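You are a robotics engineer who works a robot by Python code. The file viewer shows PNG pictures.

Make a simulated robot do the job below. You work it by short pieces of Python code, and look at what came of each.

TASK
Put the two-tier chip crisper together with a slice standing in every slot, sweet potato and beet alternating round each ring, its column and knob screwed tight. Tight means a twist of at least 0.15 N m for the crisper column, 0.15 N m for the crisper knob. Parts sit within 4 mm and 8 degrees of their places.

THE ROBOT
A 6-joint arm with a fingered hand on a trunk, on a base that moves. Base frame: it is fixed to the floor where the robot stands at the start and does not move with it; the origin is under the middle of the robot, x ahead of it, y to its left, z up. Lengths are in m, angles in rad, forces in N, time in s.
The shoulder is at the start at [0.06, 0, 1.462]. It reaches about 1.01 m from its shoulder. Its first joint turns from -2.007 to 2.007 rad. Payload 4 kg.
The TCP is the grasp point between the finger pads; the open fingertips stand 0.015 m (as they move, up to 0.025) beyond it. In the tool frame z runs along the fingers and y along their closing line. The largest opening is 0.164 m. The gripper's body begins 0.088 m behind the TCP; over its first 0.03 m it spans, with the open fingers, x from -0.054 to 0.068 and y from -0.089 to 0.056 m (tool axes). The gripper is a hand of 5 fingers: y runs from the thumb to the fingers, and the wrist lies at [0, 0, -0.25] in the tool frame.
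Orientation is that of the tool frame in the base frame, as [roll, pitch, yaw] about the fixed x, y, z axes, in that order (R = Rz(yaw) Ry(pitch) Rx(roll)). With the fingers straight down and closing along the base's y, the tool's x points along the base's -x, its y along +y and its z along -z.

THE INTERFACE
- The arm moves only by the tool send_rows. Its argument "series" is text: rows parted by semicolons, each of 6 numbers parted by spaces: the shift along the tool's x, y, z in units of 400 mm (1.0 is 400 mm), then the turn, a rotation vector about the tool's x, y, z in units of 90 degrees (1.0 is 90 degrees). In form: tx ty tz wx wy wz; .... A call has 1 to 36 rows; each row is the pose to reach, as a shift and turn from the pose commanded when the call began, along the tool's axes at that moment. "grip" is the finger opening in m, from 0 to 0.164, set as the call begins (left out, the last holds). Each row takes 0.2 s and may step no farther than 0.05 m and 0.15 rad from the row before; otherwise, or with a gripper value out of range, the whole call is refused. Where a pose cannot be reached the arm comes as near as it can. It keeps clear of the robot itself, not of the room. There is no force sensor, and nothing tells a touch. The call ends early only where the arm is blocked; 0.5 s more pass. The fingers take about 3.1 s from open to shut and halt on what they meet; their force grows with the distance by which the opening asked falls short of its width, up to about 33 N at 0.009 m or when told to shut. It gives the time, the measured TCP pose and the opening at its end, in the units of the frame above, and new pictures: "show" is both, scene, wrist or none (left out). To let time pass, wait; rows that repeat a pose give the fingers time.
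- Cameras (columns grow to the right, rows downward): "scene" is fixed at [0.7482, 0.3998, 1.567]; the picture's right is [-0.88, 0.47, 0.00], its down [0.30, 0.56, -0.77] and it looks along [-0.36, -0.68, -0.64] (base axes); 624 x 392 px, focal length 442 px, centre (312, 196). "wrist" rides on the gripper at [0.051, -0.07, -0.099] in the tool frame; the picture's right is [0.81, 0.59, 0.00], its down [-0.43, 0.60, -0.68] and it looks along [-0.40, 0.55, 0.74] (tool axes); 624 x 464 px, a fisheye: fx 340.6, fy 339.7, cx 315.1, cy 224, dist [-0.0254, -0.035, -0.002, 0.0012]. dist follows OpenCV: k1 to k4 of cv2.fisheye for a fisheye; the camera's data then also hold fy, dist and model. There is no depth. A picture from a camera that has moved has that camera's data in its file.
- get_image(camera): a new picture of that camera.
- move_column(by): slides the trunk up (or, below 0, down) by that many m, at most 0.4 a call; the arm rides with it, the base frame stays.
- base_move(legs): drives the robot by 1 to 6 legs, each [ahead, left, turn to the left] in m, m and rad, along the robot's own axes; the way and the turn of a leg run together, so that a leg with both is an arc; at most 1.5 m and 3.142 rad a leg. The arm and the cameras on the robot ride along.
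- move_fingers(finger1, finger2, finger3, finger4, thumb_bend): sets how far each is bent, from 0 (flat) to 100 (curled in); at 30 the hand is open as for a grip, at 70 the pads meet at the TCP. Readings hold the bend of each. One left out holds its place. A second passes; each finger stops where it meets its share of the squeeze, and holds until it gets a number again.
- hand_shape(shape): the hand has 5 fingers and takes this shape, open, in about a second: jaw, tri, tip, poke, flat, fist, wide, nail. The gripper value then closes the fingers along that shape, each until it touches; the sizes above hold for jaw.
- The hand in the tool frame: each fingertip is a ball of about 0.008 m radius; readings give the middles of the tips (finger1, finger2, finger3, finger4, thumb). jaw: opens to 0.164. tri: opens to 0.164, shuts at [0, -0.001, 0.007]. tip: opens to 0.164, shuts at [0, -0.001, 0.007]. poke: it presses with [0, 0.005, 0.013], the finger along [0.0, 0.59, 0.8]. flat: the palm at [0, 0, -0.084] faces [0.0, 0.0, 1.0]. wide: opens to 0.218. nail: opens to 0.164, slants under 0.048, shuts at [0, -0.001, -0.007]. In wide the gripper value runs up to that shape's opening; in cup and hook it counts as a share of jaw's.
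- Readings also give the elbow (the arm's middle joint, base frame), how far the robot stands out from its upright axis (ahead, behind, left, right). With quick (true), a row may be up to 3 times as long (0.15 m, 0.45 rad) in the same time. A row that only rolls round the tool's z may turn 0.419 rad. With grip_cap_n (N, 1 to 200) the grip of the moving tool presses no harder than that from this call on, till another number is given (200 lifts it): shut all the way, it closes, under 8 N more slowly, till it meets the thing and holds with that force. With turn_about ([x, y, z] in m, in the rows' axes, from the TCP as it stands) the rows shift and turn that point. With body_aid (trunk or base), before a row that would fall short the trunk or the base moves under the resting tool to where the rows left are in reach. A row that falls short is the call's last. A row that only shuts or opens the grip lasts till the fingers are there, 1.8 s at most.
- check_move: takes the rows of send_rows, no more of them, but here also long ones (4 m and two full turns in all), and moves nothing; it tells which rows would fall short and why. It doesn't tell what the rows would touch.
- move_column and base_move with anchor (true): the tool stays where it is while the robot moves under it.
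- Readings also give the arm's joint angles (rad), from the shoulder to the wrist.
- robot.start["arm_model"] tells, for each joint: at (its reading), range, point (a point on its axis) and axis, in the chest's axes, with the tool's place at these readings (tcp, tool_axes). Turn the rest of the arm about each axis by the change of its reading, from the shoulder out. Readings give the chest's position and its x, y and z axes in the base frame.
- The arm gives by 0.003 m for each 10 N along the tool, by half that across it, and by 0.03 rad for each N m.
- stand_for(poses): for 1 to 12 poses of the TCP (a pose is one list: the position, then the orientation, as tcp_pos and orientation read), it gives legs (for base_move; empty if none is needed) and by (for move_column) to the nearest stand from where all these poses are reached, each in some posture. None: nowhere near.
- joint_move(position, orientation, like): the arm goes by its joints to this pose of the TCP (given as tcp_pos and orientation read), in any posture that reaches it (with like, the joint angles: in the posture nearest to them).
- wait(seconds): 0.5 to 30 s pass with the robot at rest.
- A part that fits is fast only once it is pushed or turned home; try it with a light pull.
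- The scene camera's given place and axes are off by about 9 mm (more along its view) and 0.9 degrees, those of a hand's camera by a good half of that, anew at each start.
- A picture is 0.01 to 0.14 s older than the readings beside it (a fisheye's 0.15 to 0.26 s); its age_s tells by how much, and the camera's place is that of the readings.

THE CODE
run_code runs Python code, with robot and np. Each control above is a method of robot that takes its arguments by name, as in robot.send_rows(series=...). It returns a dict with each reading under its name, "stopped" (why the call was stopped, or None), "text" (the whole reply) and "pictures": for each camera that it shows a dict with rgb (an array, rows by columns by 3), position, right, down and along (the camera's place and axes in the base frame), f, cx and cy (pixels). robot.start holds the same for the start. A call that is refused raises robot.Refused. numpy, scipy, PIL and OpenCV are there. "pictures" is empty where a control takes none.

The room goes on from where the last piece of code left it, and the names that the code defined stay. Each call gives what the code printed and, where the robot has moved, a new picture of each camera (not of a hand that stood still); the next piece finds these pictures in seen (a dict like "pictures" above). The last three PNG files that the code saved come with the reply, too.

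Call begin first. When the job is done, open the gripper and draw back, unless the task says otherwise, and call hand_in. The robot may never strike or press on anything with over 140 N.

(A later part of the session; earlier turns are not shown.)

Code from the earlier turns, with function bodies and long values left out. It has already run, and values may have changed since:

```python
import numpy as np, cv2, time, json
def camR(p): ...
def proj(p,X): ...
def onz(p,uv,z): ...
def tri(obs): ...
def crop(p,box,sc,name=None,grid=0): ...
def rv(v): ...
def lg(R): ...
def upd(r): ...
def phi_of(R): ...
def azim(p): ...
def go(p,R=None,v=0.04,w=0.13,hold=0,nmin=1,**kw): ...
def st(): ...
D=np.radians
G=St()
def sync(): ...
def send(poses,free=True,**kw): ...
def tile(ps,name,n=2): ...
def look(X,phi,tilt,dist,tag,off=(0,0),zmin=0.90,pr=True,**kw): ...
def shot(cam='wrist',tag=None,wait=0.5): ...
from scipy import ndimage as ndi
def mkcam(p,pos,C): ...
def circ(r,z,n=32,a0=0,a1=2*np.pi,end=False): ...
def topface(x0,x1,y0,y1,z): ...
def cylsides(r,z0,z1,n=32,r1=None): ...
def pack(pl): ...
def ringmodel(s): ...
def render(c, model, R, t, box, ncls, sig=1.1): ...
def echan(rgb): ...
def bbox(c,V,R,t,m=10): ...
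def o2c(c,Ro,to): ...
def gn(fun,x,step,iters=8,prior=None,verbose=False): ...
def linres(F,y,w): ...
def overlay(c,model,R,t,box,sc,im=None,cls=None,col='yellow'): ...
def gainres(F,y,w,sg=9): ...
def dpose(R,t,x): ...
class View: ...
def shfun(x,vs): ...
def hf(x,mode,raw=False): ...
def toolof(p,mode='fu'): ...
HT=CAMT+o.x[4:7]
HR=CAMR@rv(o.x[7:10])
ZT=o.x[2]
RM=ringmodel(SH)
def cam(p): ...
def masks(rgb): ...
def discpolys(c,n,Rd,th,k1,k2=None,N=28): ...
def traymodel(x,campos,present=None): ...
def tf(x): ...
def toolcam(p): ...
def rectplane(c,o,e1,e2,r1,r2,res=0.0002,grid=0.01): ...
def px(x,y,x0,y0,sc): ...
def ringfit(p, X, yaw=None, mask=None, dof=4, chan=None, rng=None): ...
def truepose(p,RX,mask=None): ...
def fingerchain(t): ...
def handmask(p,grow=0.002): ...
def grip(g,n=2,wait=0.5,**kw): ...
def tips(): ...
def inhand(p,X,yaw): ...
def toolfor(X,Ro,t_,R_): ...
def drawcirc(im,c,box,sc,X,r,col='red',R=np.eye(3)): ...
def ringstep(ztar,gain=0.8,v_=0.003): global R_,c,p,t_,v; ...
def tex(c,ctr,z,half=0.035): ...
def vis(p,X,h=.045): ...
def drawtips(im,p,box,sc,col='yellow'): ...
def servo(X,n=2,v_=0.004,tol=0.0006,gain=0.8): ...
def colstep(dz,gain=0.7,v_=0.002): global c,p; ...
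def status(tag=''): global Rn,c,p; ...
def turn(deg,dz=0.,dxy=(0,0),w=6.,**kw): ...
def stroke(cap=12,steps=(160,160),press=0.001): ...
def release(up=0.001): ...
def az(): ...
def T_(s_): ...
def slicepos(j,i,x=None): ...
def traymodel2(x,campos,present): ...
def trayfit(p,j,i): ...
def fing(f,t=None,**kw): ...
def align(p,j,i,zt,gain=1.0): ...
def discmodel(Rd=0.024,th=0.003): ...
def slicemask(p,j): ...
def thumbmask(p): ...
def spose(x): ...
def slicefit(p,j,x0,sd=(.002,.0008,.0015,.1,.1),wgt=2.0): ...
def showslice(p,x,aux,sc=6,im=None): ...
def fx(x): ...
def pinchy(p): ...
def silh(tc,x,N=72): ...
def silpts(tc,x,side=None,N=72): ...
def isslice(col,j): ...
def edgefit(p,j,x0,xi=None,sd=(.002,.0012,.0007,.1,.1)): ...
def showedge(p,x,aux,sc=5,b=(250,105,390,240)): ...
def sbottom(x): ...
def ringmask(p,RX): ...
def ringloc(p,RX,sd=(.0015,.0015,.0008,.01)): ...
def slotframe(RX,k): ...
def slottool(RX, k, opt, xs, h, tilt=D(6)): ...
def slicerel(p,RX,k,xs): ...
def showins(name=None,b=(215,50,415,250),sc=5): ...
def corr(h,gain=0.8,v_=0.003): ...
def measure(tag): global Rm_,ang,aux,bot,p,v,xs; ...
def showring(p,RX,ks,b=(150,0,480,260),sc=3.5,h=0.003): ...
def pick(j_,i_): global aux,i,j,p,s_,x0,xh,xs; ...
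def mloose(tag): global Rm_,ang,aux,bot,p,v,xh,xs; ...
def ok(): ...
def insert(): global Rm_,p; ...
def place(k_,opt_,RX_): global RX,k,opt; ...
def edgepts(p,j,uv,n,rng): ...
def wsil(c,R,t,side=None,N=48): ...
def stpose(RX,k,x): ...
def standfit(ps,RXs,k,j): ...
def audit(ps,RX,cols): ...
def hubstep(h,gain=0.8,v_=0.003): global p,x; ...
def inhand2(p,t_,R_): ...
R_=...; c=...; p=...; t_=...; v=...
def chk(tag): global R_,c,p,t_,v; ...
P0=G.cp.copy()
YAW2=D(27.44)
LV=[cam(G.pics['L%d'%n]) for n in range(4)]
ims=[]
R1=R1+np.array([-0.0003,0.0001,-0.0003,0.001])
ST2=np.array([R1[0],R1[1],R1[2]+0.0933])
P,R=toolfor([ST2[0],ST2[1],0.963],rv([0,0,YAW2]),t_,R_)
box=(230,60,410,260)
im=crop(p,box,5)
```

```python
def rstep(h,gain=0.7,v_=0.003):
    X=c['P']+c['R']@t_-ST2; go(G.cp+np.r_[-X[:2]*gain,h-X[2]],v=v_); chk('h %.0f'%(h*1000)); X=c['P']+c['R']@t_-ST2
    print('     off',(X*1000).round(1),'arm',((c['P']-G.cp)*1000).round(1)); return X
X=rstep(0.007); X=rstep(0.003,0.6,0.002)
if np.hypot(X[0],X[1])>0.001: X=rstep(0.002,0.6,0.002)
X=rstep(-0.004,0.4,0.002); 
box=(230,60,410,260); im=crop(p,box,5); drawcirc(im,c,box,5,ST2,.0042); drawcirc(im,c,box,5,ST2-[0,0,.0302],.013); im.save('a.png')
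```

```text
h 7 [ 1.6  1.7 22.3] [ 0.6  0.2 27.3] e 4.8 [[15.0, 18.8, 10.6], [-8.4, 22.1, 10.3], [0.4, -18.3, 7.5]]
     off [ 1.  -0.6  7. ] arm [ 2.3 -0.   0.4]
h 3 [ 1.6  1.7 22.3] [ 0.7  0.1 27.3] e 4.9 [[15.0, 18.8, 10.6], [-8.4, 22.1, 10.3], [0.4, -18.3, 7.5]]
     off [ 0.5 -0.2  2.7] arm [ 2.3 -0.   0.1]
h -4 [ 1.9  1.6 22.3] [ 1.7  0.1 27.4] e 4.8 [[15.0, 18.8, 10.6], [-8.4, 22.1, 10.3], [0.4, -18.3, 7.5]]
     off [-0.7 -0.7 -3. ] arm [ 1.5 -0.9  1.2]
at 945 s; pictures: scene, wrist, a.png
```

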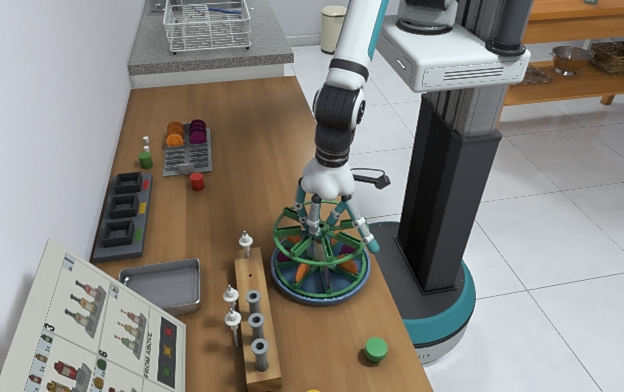

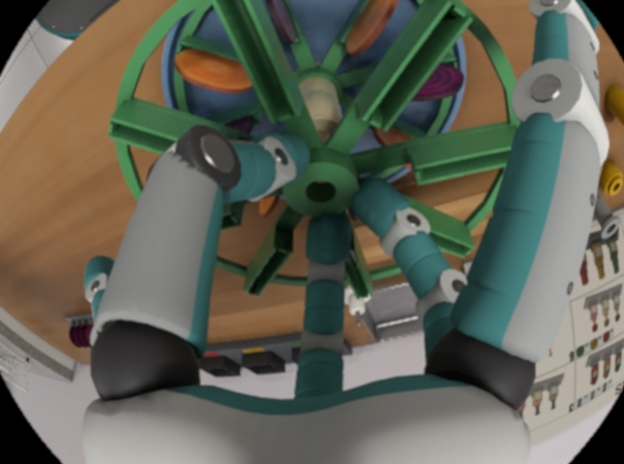

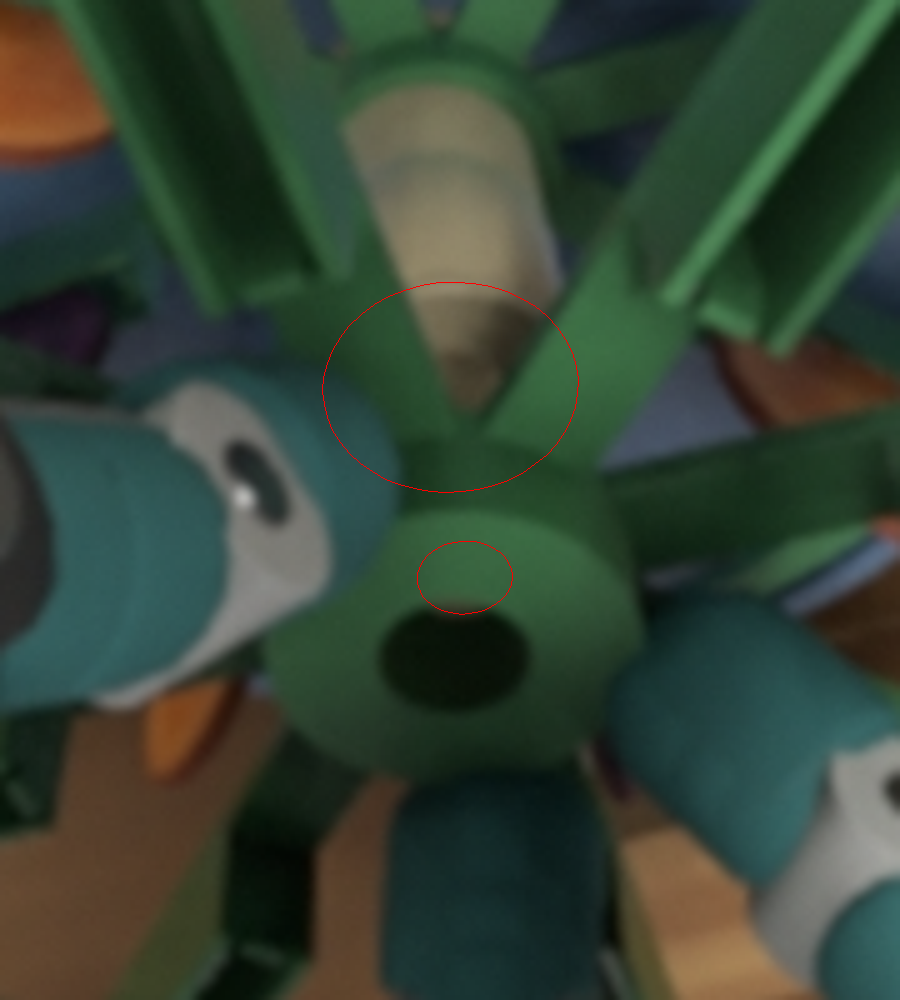

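```python
for h in(-0.008,-0.013,-0.019,-0.025):
    X=rstep(h,0.5,0.002)
    assert abs(X[2]-h)<0.0025 and np.degrees(np.hypot(*lg(c['R']@R_)[:2]))<3.5
box=(230,60,410,260); im=crop(p,box,5); drawcirc(im,c,box,5,ST2,.0042); im.save('a.png')
```

```text
h -8 [ 1.6  1.6 22.4] [ 1.   0.2 27.3] e 5.1 [[15.0, 18.8, 10.6], [-8.4, 22.1, 10.3], [0.4, -18.3, 7.5]]
     off [ 0.1  0.6 -8.7] arm [1.8 0.3 0.6]
h -13 [ 1.6  1.7 22.4] [ 1.   0.2 27.2] e 5.1 [[15.0, 18.8, 10.6], [-8.4, 22.1, 10.3], [0.4, -18.3, 7.5]]
     off [ -1.3   1.5 -12.4] arm [0.4 1.5 1.1]
h -19 [ 1.6 -0.1 21.9] [ 0.4  1.6 28. ] e 4.9 [[15.4, 18.2, 9.5], [-7.4, 23.0, 9.8], [-0.3, -18.8, 5.3]]
     off [ -1.7  -0.9 -18.9] arm [ 1.1 -0.1  0.9]
h -25 [ 2.6  0.8 24. ] [ 1.4 -0.4 30.2] e 4.7 [[16.9, 18.4, 10.5], [-4.6, 24.3, 10.9], [-1.1, -17.3, 7.0]]
     off [ -0.4   0.3 -27.6] arm [ 0.7 -0.3  0.4]
Traceback (most recent call last):
  File "code84", line 4, in <module>
    assert abs(X[2]-h)<0.0025 and np.degrees(np.hypot(*lg(c['R']@R_)[:2]))<3.5
           ^^^^^^^^^^^^^^^^^^^^^^^^^^^^^^^^^^^^^^^^^^^^^^^^^^^^^^^^^^^^^^^^^^^
AssertionError
at 951 s; pictures: scene, wrist
```

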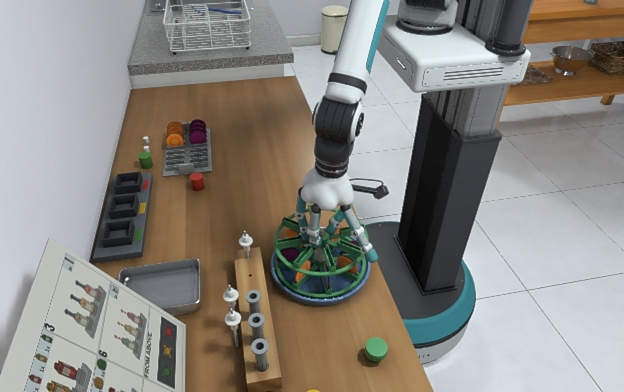

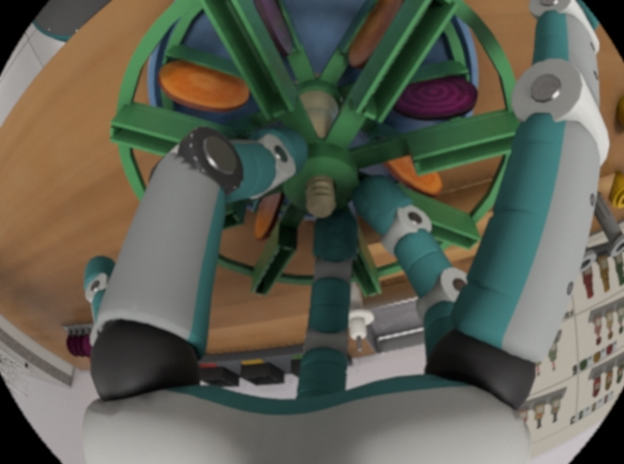

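```python
X=rstep(-0.0305,0.3,0.002)
fing(58,58); tips()
go(G.cp+[0,0,0.03],v=0.004); go(G.cp+[0,0,0.03],v=0.01)
p=shot(); c=cam(p); G.posts=[(ST2[2]-.0173,ST2[2],.0055)]
v=View(c,*o2c(c,rv([0,0,D(29)]),ST2-[0,0,.0302]),ringmask(p,R1),RM)
x,e=gn(lambda x:v.res(RM,*dpose(v.R,v.t,x),sig=2.5),np.zeros(6),np.array([3e-4,3e-4,5e-4,.005,.005,.004])*3,5); v=View(c,*dpose(v.R,v.t,x),ringmask(p,R1),RM); x,e=v.fit(RM)
print((c['position']+camR(c)@v.t-ST2)*1000,np.degrees(lg(camR(c)@v.R)),e)
overlay(v.c,RM,v.R,v.t,(80,0,560,340),2.5,cls=[2,4]).save('a.png')
```

```text
h -30 [ 2.3  0.9 22.3] [-0.1  0.9 31.6] e 4.7 [[17.1, 17.6, 11.0], [-1.2, 24.9, 11.0], [0.1, -18.3, 7.2]]
     off [  0.5   0.5 -28.4] arm [1.3 0.2 0.8]
gap 0.106 tips [[119.2, -39.3, -17.6], [26.7, 25.1, 10.9], [-11.2, 29.4, 9.6], [-112.2, -36.3, -10.6], [0.3, -34.9, 7.0]]
[ -0.4716  -0.6918 -28.3163] [ 0.1267  0.0389 29.7529] 5.567201
at 958 s; pictures: scene, wrist, a.png
```

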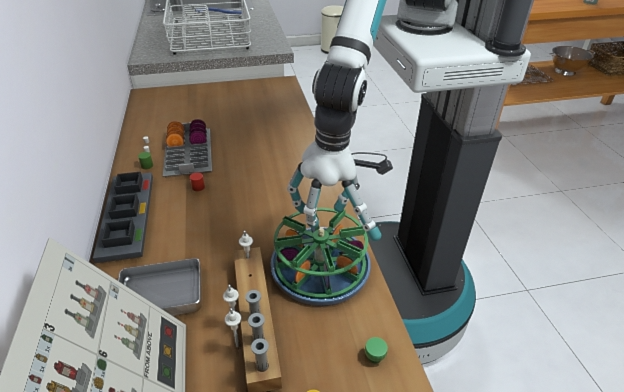

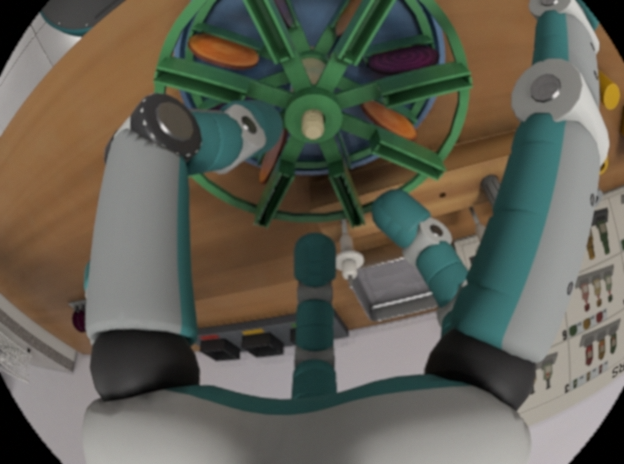

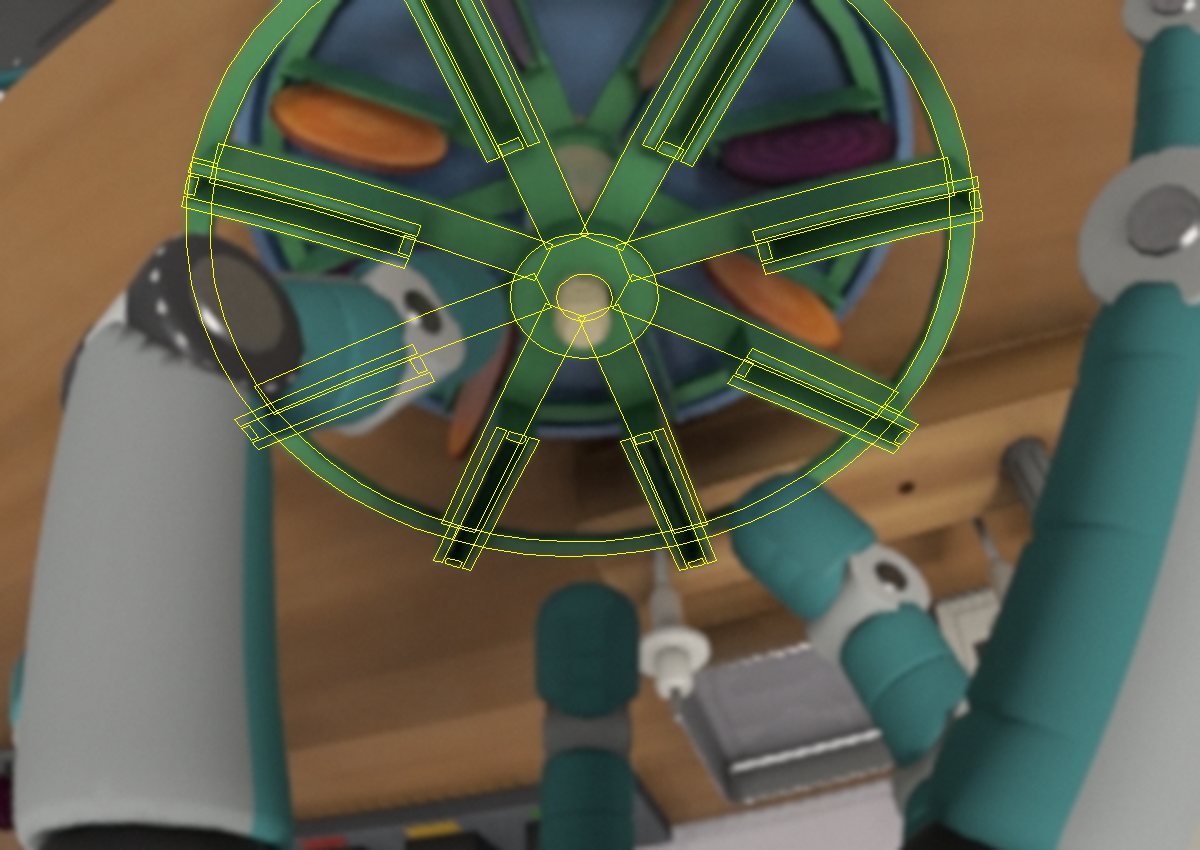

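```python
go([G.cp[0],G.cp[1],1.08],v=0.02); go([0.38,-0.22,1.08],D(60)); upd(robot.hand_shape(shape='wide'))
r=upd(robot.base_move(legs=[[0,0.15,0]])); print(r['robot x, y, heading']); 
p=shot(); P,R=toolof(p); sync(); G.cp,G.cR=P.copy(),R.copy()
KN=np.array([0.4458,0.0736,0.86])
a=look(KN,D(100),0,0.2,'kn1',off=(0,-0.1),zmin=1.03,v=0.02)
```

```text
[-0.0641, -0.334, -0.257]
kn1 d 0.338 e [-1.   0.8 -1.3] [-0.09 -0.02  0.12] cam [-0.2  2.3 -1.1] [-0.17  0.13  0.19] [-0.94  0.57  0.    1.88  0.    0.69 -1.07]
at 967 s; pictures: scene, wrist
```

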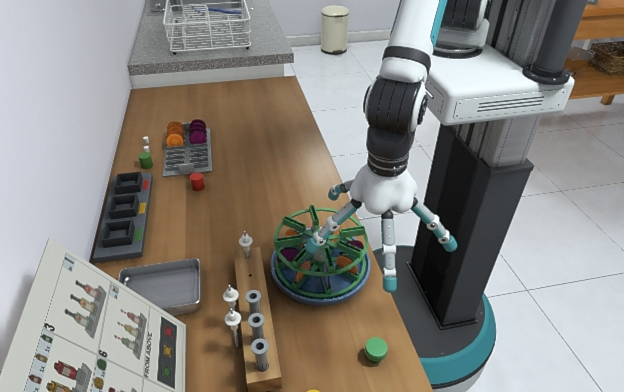

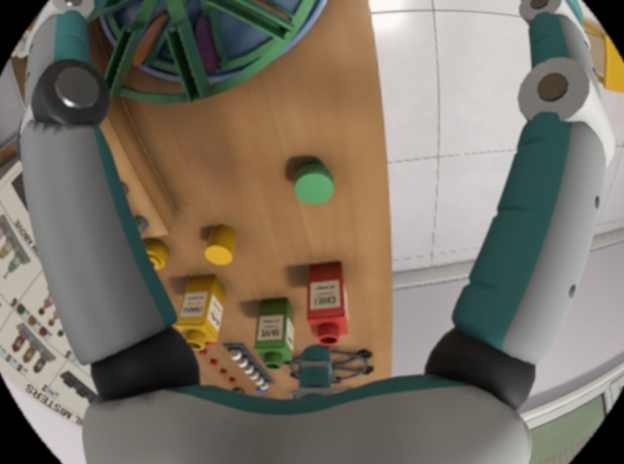

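```python
b=look(KN,D(170),0,0.2,'kn2',off=(0,0.0),zmin=1.0,v=0.02)
c_=look(KN,D(20),0,0.2,'kn3',off=(0,0.1),zmin=1.0,v=0.02)
KV=[cam(G.pics[k_]) for k_ in['kn1','kn2','kn3']]; ims=[]; BX=[]
for c in KV:
    u=proj(c,KN)[0].astype(int); b=(u[0]-35,u[1]-35,u[0]+35,u[1]+35); BX.append(b); ims.append(crop(c,b,7,grid=10))
tile(ims,'a.png',3); print(BX)
```

```text
kn2 d 0.326 e [2.1 2.8 0.1] [ 0.29 -0.02 -0.15] cam [ 2.1  2.4 -1.4] [ 0.1  -0.15 -0.26] [-0.8   0.9   0.    1.36  0.    0.87 -2.42]
kn3 d 0.362 e [0.2 1.3 0.1] [ 0.18 -0.15  0.12] cam [ 1.5  1.3 -0.2] [ 0.23 -0.05  0.11] [-1.31  0.7   0.    1.73 -0.    0.7   0.7 ]
[(np.int64(279), np.int64(150), np.int64(349), np.int64(220)), (np.int64(285), np.int64(182), np.int64(355), np.int64(252)), (np.int64(278), np.int64(216), np.int64(348), np.int64(286))]
at 975 s; pictures: scene, wrist, a.png
```

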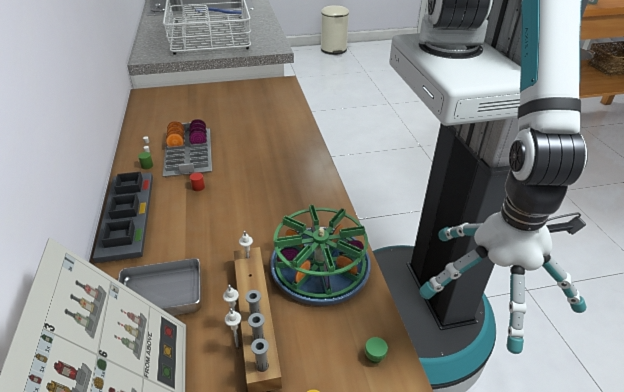

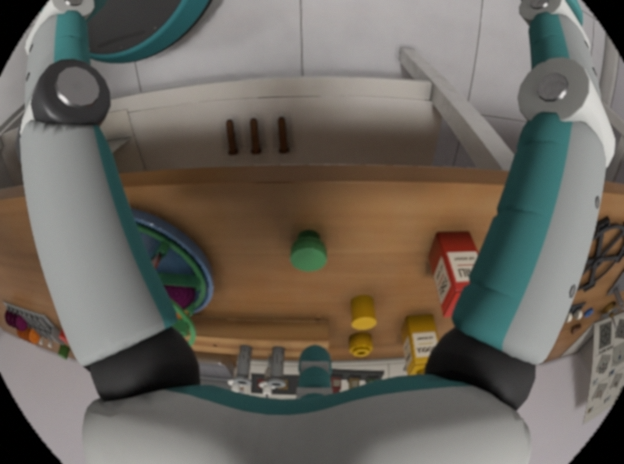

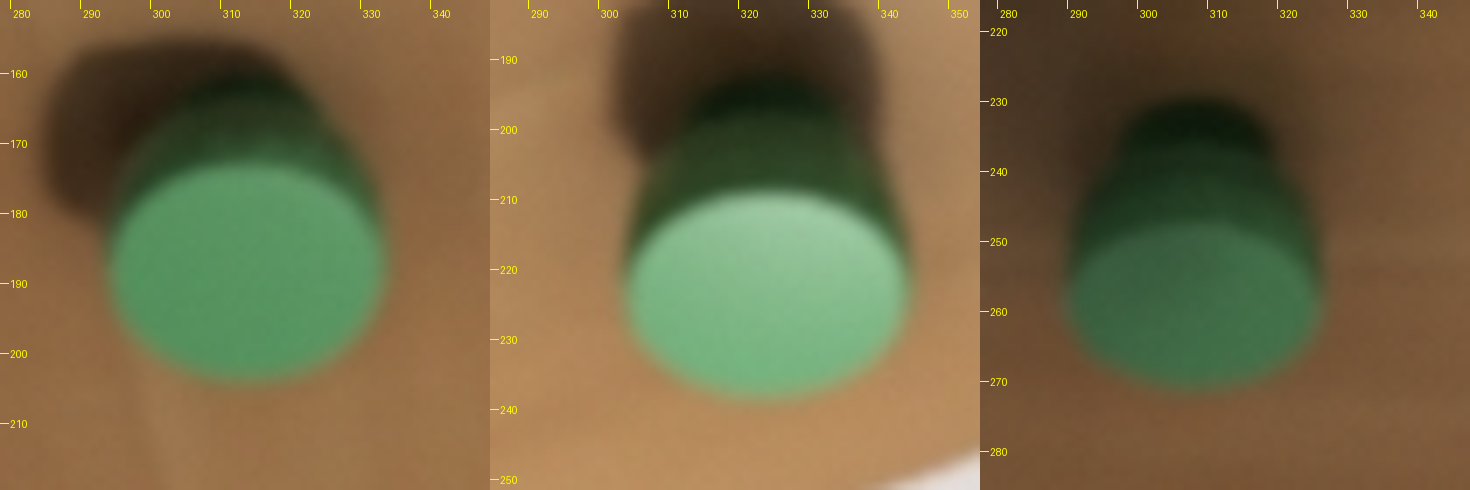

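```python
top=[px(248,273,279,150,7),px(768-490,295,285,182,7),px(1196-980,307,278,216,7)]
Xk,e=tri(list(zip(KV,top))); print(Xk,e)
for c,w1 in zip(KV,[276,284,256]): print(w1/7/340.6*np.linalg.norm(Xk-c['position']))
ims=[]
for c,b in zip(KV,BX):
    im=crop(c,b,7)
    for z,r_ in[(Xk[2],.0185),(ZT+.018,.0185),(ZT,.012)]: drawcirc(im,c,b,7,[Xk[0],Xk[1],z],r_)
    ims.append(im)
tile(ims,'a.png',3)
print('red bottle',tri([(KV[0],(328,335)),(cam(G.pics['s2']),(247,393))]), onz(KV[0],[(310,264),(340,264)],ZT))
```

```text
[0.4446 0.0694 0.8709] [[-0.6, -0.3], [0.5, 0.4], [0.6, -0.1]]
0.03800000763923877
0.037950271932330956
0.03831006759561208
red bottle (array([0.5069, 0.2439, 0.925 ]), [[1.4, -2.1], [-1.4, 1.2]]) [[0.5139 0.2006 0.8403]
 [0.4779 0.2178 0.8403]]
at 975 s; pictures: a.png
```

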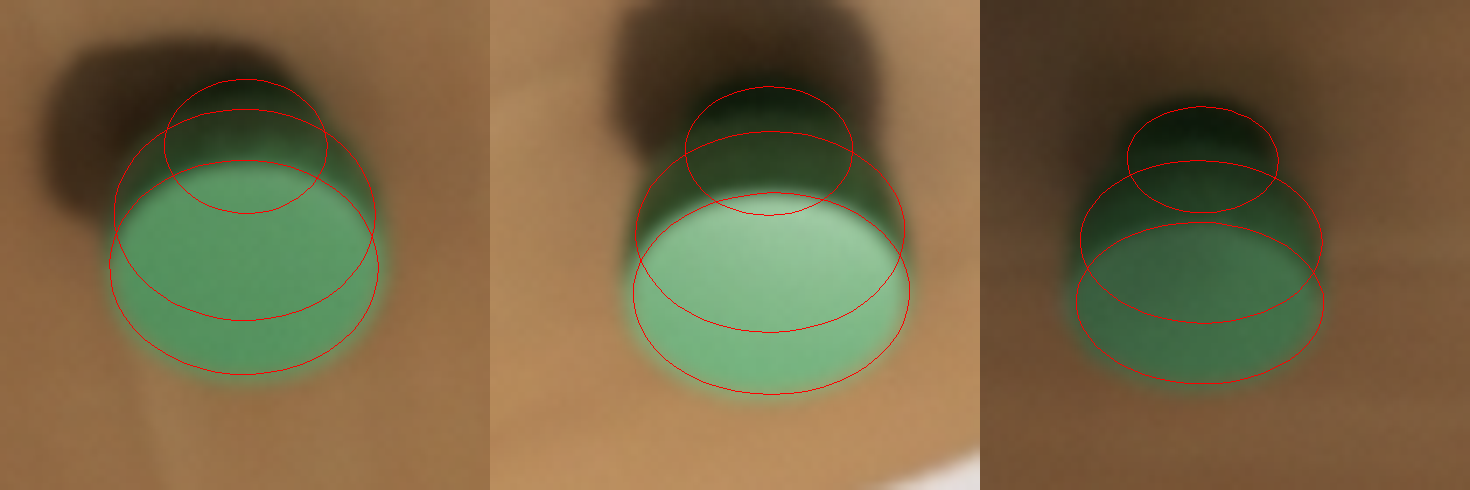

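```python
KN=np.array([Xk[0],Xk[1],ZT]); KH=0.0306
upd(robot.hand_shape(shape='jaw')); grip(0.054,grip_cap_n=12); tips()
al=azim(KN); go([KN[0],KN[1],1.0],al+D(60),v=0.025)
go([KN[0],KN[1],0.92],v=0.015); go([KN[0],KN[1],0.895],v=0.004)
p=shot(); c=cam(p); box=(210,70,430,300); im=crop(c,box,4.5); drawtips(im,p,box,4.5)
for z,r_ in[(ZT,.013),(ZT+.015,.019),(ZT+KH,.019)]: drawcirc(im,c,box,4.5,[KN[0],KN[1],z],r_)
im.save('a.png'); print((c['P']-KN)*1000); st()
```

```text
gap 0.0549 tips [[33.6, -11.3, 6.6], [19.6, 28.4, 5.8], [-20.0, 28.2, 7.0], [-33.1, -11.1, 5.9], [-0.3, -34.7, 6.0]]
[ 0.6478 -0.0964 53.9271]
t 986.8 p [0.445  0.0685 0.8943] phi 102.9 e_mm [ 0.4 -0.9 -0.7] e_deg [-0.03 -0.01 -0.02] gap 0.0549 q [-1.01  1.05  0.    1.39  0.    0.69 -1.04]
at 987 s; pictures: scene, wrist, a.png
```

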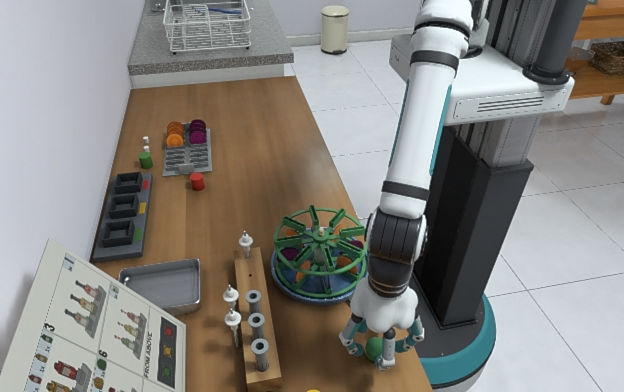

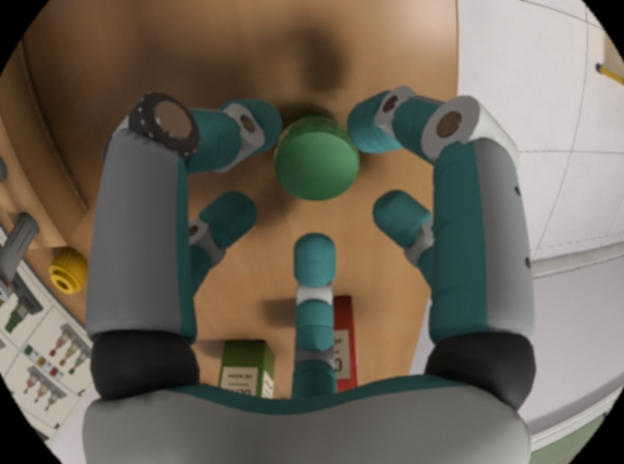

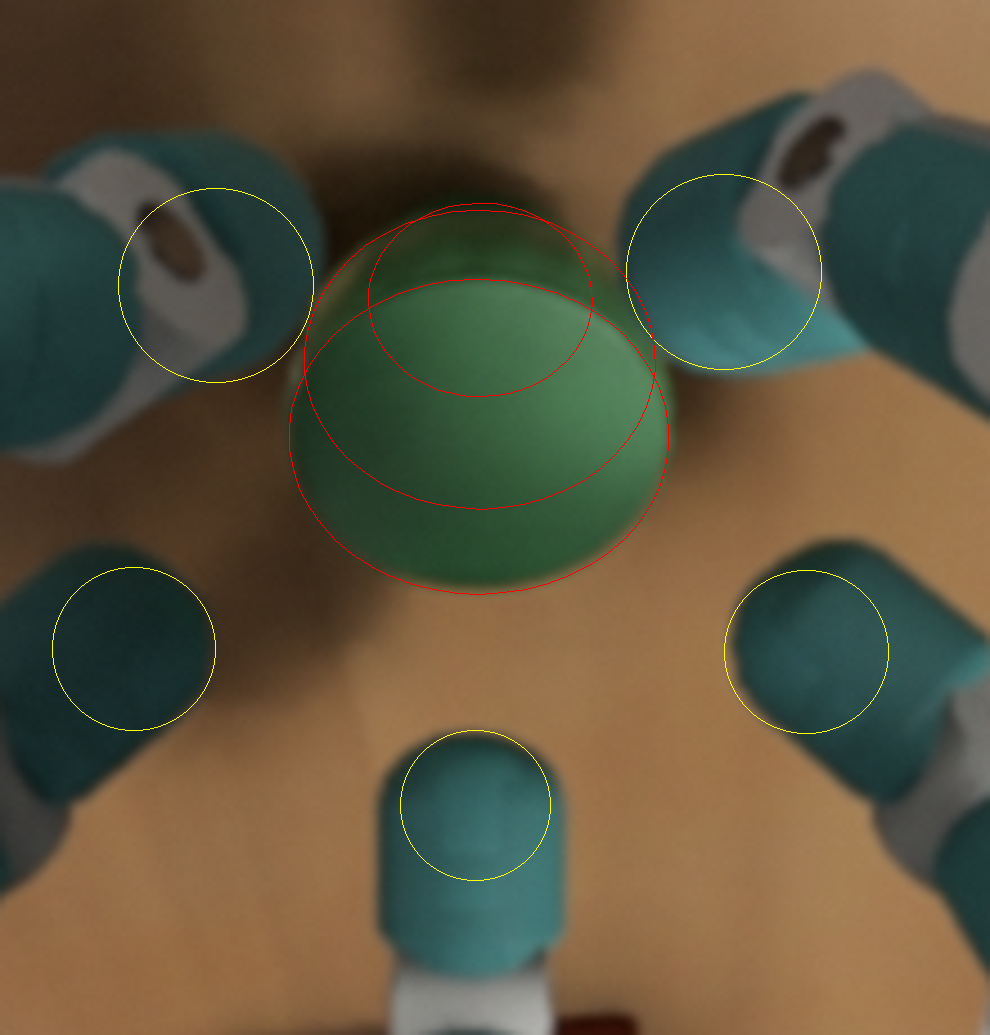

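```python
go(G.cp+[-0.0004,0,-0.0235],v=0.004)
p=servo([KN[0],KN[1],ZT+0.030],n=1,tol=0.001); print((cam(p)['P']-KN)*1000)
grip(0.043,n=2,grip_cap_n=12); tips()
grip(0.0,n=3,grip_cap_n=12); tips(); p=shot(); hk=cam(p)['P'][2]-ZT; print(hk)
go(G.cp+[0,0,0.02],v=0.005); go([G.cp[0],G.cp[1],0.95],v=0.015)
p=shot(); tc=mkcam(p,HT,HR); box=(235,100,395,270); im=crop(p,box,6,grid=10); tips()
for z,r_ in[(hk,.013),(hk-.015,.019),(hk-KH,.019)]: drawcirc(im,tc,box,6,[0,0,z],r_)
im.save('a.png')
```

```text
[ 0.0515  0.2678 31.1448]
gap 0.0429 tips [[27.8, -9.1, 6.0], [17.5, 24.6, 5.5], [-19.0, 24.8, 6.4], [-28.5, -9.4, 6.7], [0.1, -30.2, 7.1]]
gap 0.0334 tips [[22.4, -6.9, 5.7], [15.4, 20.1, 6.5], [-14.3, 19.5, 5.5], [-22.8, -7.6, 6.2], [-0.1, -22.6, 6.0]]
0.030274282121984686
gap 0.0329 tips [[22.4, -6.9, 5.7], [14.3, 19.6, 6.0], [-14.6, 20.1, 6.1], [-23.1, -6.5, 6.7], [-0.1, -22.6, 6.0]]
at 997 s; pictures: scene, wrist, a.png
```

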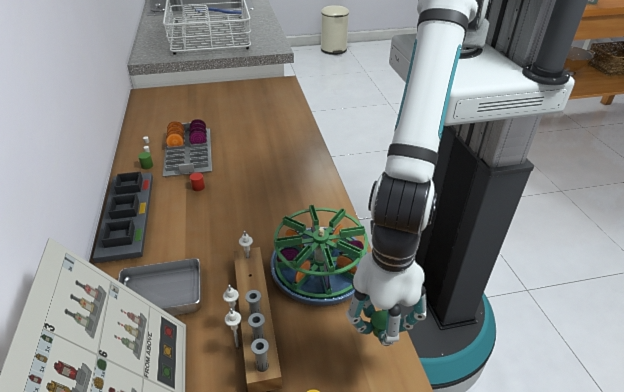

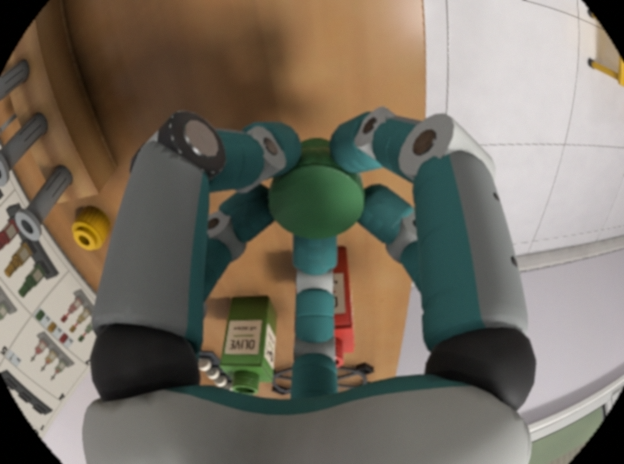

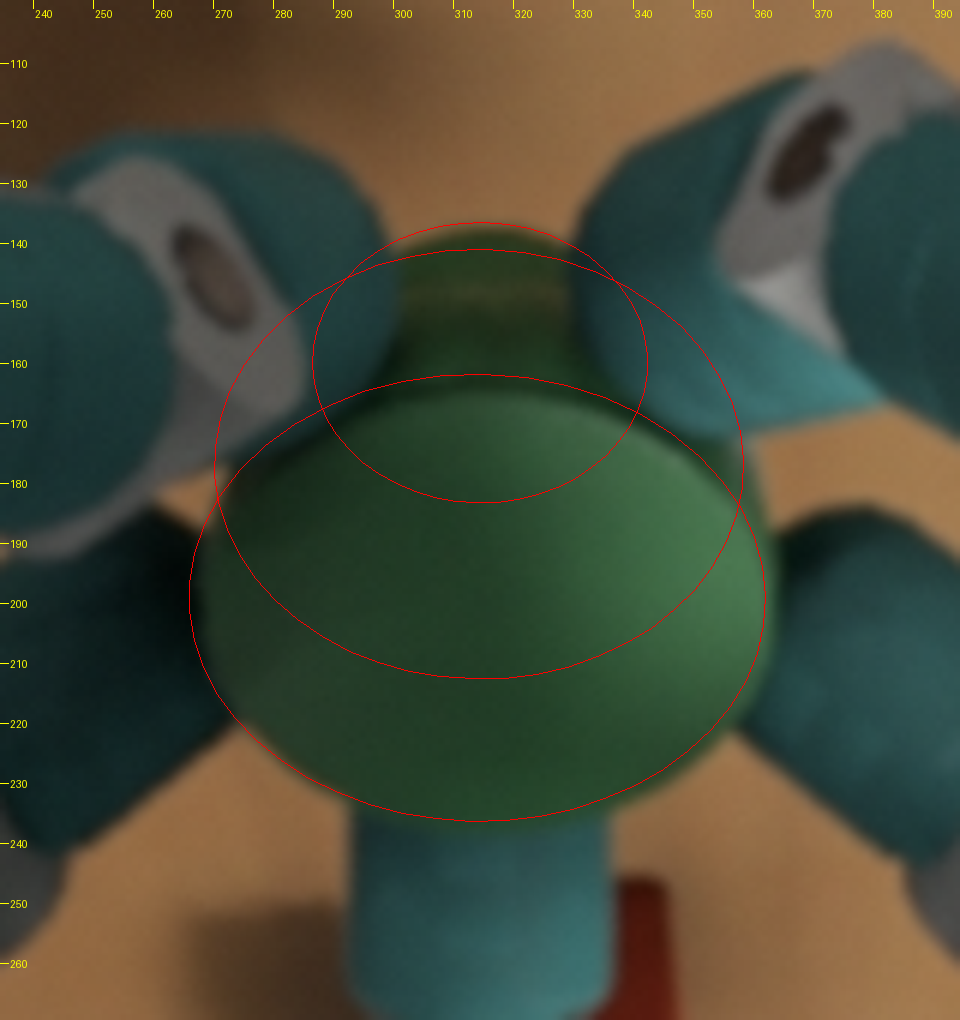

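```python
lib14=r'''
DZ12=0.0650
def dualmodel(dy,dz=None):
    V,ix,cl=RM; V1=V@rv([0,0,dy]).T-[0,0,dz or DZ12]
    post=[(0,cv) for cv in cylsides(.013,-(dz or DZ12)+.0129,0,16)]
    Vp,ixp,clp=pack(post)
    return (np.vstack([V1,Vp,V]),np.r_[ix,ixp[1:]+len(V),ix[1:]+len(V)+len(Vp)],[c+4 for c in cl]+clp+list(cl))
def dualloc(p,RX,yaw1,sd=(.002,.002,.001,.03,.03),extra=None,fit1=True):
    c=cam(p); m=ringmask(p,RX)
    if extra is not None: m&=extra
    x0=np.r_[RX,yaw1]; x=x0.copy(); R,t=o2c(c,rv([0,0,x[3]]),x[:3]); M=dualmodel(x[4]-x[3]); b=bbox(c,M[0],R,t,12); sl=(slice(b[1],b[3]),slice(b[0],b[2]))
    y=echan(c['rgb'])[sl].copy(); w=m[sl]&ndi.binary_dilation(render(c,M,R,t,b,8).sum(-1)>0.1,iterations=8)
    for sig,stp,it in((2.2,2.5,3),(1.1,1,4)):
        if fit1:
            f=lambda x:gainres(render(c,dualmodel(x[4]-x[3]),*o2c(c,rv([0,0,x[3]]),x[:3]),b,8,sig),y,w)
            x,e=gn(f,x,np.array([3e-4,3e-4,3e-4,.003,.004])*stp,it,prior=lambda x:(x-x0)/np.array(sd)*15)
        else:
            f=lambda x:gainres(render(c,M,*o2c(c,rv([0,0,x[3]]),x[:3]),b,8,sig),y,w)
            x4,e=gn(f,x[:4],np.array([3e-4,3e-4,3e-4,.003])*stp,it,prior=lambda x:(x-x0[:4])/np.array(sd[:4])*15); x=np.r_[x4,x4[3]+x0[4]-x0[3]]
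    return x[:4],x[4],e
def knobmask(p,off):
    tc=mkcam(p,HT,HR); L=np.zeros((464,624),np.uint8)
    for z0,z1,r_ in[(off[2],off[2]-.016,.0145),(off[2]-.014,off[2]-KH,.0205)]:
        P=np.vstack([circ(r_,z0),circ(r_,z1)])+[off[0],off[1],0]; cv2.fillConvexPoly(L,cv2.convexHull(proj(tc,P).round().astype(np.int32)),1)
    return L==0
'''
open('lib14.py','w').write(lib14); exec(lib14)
OFF=np.array([0,0.0009,0.0303])
R2=np.array([R1[0],R1[1],ST2[2]-0.0283,D(29.75-45)]); Y1=R1[3]
go([G.cp[0],G.cp[1],1.03],v=0.02)
al=azim(ST2); go([ST2[0],ST2[1],1.03],al+D(160),v=0.025,w=0.1)
go([ST2[0],ST2[1],1.0],v=0.006)
def kstatus(tag=''):
    global p,c,R2,Y1
    p=shot(); c=cam(p); R2,Y1,e=dualloc(p,R2,Y1,extra=knobmask(p,OFF)); X=c['P']+c['R']@OFF
    print(tag,'phi %.0f q7 %.2f'%(np.degrees(phi_of(c['R'])),G.q[6]),'bottom-ring',((X-R2[:3])*1000).round(1),'ring',((R2[:3]-R1[:3])*1000).round(1),'yaw2 %.1f yaw1 %.1f e %.1f'%(np.degrees(R2[3]),np.degrees(Y1),e),'arm',((c['P']-G.cp)*1000).round(1),np.degrees(lg(c['R']@G.cR.T)).round(2),'gap',G.r['finger_gap'])
    return X-R2[:3]
t0=time.time(); X=kstatus('hover'); print(time.time()-t0)
im=overlay(c,RM,*o2c(c,rv([0,0,R2[3]]),R2[:3]),(110,0,520,280),3,cls=[2]); drawcirc(im,c,(110,0,520,280),3,R2[:3]+[0,0,.0283],.0042); im.save('a.png')
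```

```text
hover phi -177 q7 -2.79 bottom-ring [-1.4  0.2 45.9] ring [ 0.3 -0.  66.2] yaw2 -15.3 yaw1 -17.7 e 3.9 arm [-0.2  0.1  0.8] [ 0.18 -0.02 -0.33] gap 0.0328
4.25531268119812
at 1004 s; pictures: scene, wrist, a.png
```

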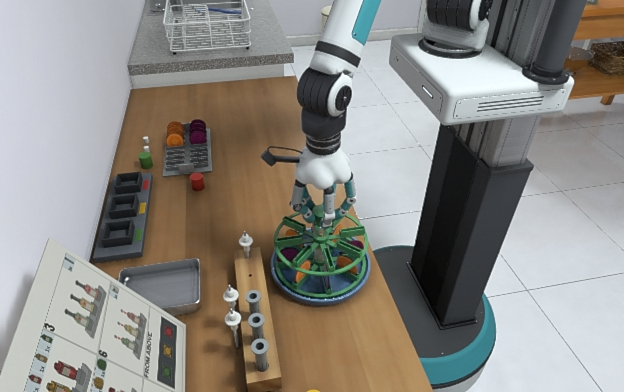

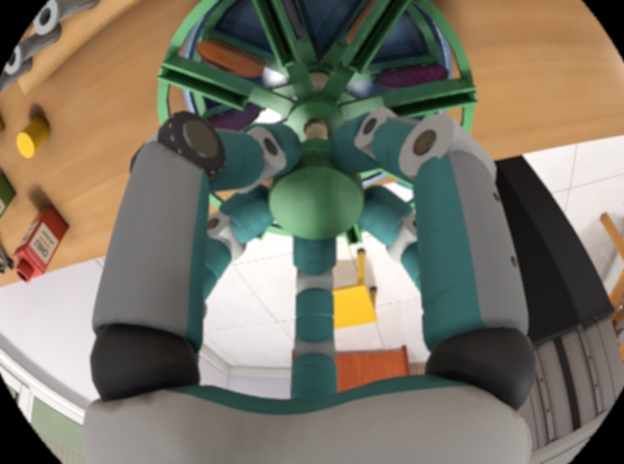

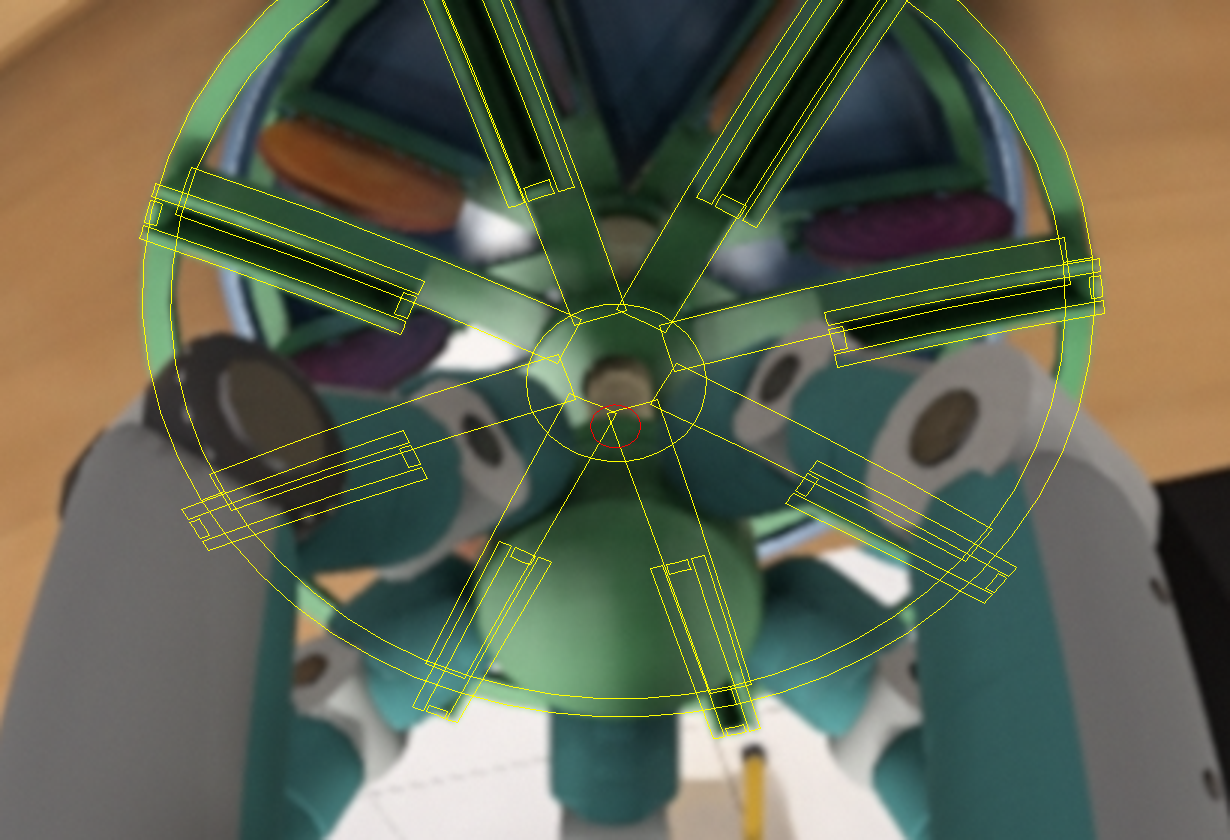

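```python
SO=np.array([-0.0003,-0.0005])
def kstep(h,gain=0.7,v_=0.002):
    global X
    go(G.cp+np.r_[-(X[:2]-SO)*gain,h-X[2]],v=v_); X=kstatus('h %.1f'%(h*1000))
kstep(0.035,0.8,0.004); kstep(0.031,0.6); kstep(0.027,0.5); kstep(0.0245,0.3)
go(G.cp+[0,0,-0.0015],v=0.002); X=kstatus('press')
box=(235,70,395,270); im=crop(p,box,5,grid=10)
for z,r_ in[(hk,.013),(hk-KH,.019)]: drawcirc(im,tc,box,5,[0,0.0009,z],r_)
im.save('a.png')
```

```text
h 35.0 phi -177 q7 -2.79 bottom-ring [-1.8 -1.  34.1] ring [ 0.3 -0.1 65.6] yaw2 -15.3 yaw1 -17.4 e 4.1 arm [-1.5 -0.6 -0.7] [ 0.11  0.   -0.28] gap 0.033
h 31.0 phi -177 q7 -2.79 bottom-ring [ 0.3  0.2 31.4] ring [ 0.8 -0.1 66.3] yaw2 -15.3 yaw1 -17.5 e 4.2 arm [0.3 0.3 0.4] [ 0.1  -0.04 -0.27] gap 0.033
h 27.0 phi -177 q7 -2.79 bottom-ring [ 0.6  0.4 27.9] ring [-0.2  0.4 65.4] yaw2 -15.2 yaw1 -17.4 e 3.8 arm [-0.1  1.3  0.4] [ 0.13  0.02 -0.23] gap 0.0332
h 24.5 phi -177 q7 -2.79 bottom-ring [ 0.4  0.3 25.5] ring [ 1.  -0.5 65.3] yaw2 -15.3 yaw1 -17.4 e 4.0 arm [1.1 0.6 1.3] [ 0.2  -0.03 -0.33] gap 0.0334
press phi -177 q7 -2.79 bottom-ring [ 0.4  0.4 25.4] ring [ 1.  -0.5 65.2] yaw2 -15.3 yaw1 -17.4 e 4.0 arm [1.1 0.7 2.6] [ 0.17 -0.01 -0.32] gap 0.0334
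at 1011 s; pictures: scene, wrist, a.png
```

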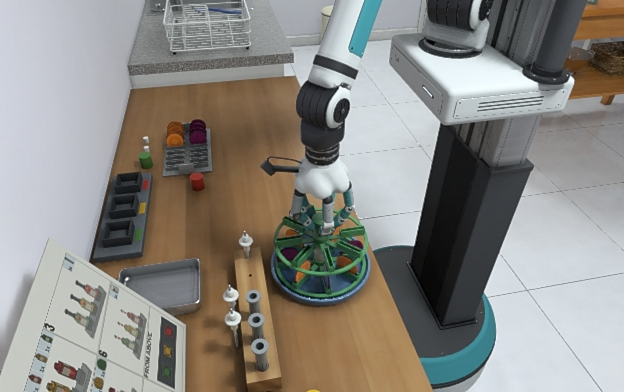

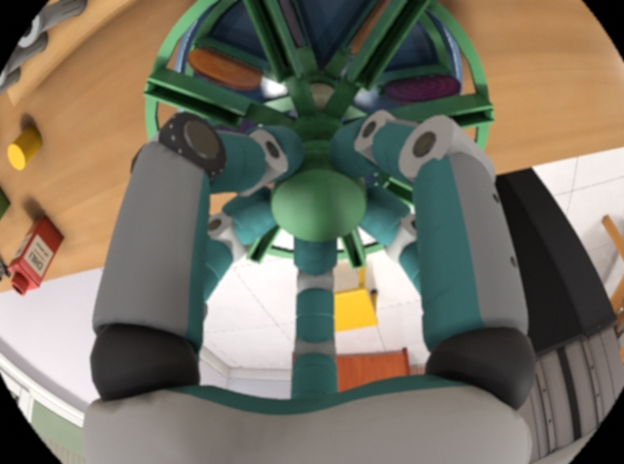

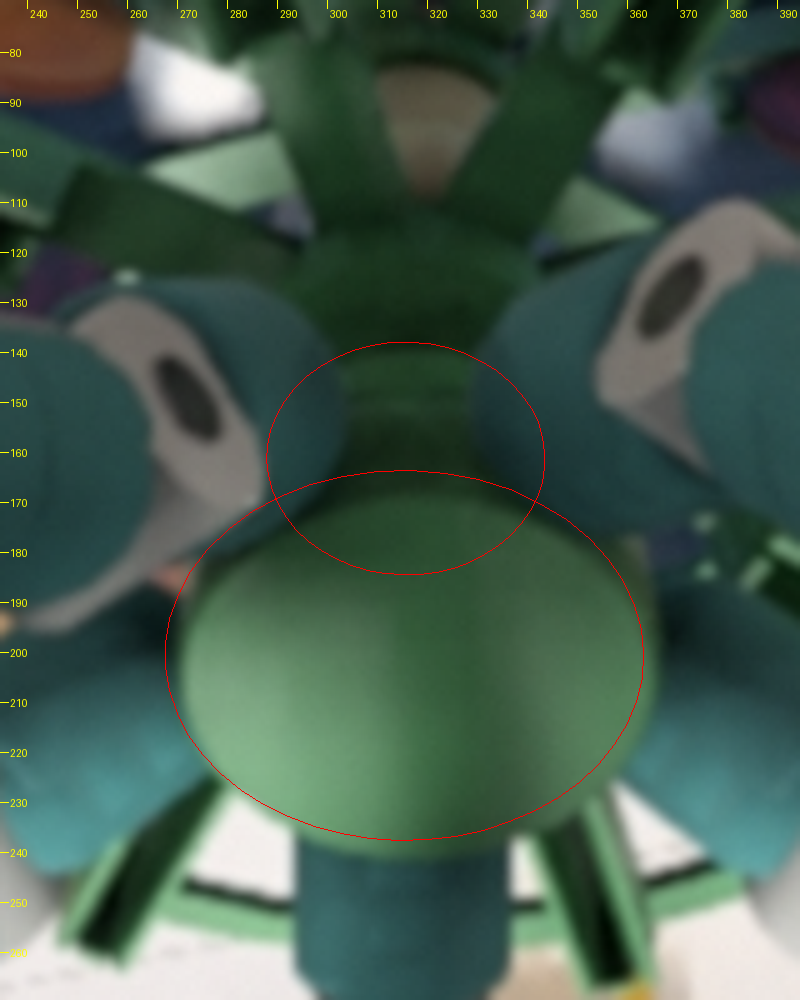

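```python
turn(40,0.0003,dxy=(-0.0005,-0.0006)); X=kstatus()
turn(80,-0.0009); X=kstatus()
turn(100,-0.0011); X=kstatus()
turn(100,-0.0011); X=kstatus()
box=(235,70,395,270); im=crop(p,box,5,grid=10)
for z,r_ in[(hk,.013),(hk-KH,.019)]: drawcirc(im,tc,box,5,[0,0.0009,z],r_)
im.save('a.png')
```

```text
phi 143 q7 -2.10 bottom-ring [ 0.3 -0.1 24.9] ring [ 0.5 -0.7 65.5] yaw2 -15.5 yaw1 -17.8 e 3.8 arm [0.8 0.6 2.1] [ 0.07 -0.28  0.17] gap 0.0335
 phi 63 q7 -0.69 bottom-ring [-0.4 -1.2 24.1] ring [ 0.6  0.2 66. ] yaw2 -15.4 yaw1 -17.5 e 3.9 arm [0.3 0.6 2.7] [-0.22 -0.1   0.04] gap 0.0333
 phi -37 q7 1.03 bottom-ring [-1.4 -0.6 23. ] ring [ 0.4  0.4 65.2] yaw2 -15.3 yaw1 -17.1 e 3.7 arm [-0.7  1.   1.9] [0.33 0.07 0.31] gap 0.0335
 phi -137 q7 2.78 bottom-ring [-0.8  0.2 21.7] ring [-0.2 -0.1 66.2] yaw2 -15.3 yaw1 -17.1 e 4.1 arm [-0.8  1.4  2.7] [ 0.35 -0.11  0.18] gap 0.0343
at 1025 s; pictures: scene, wrist, a.png
```

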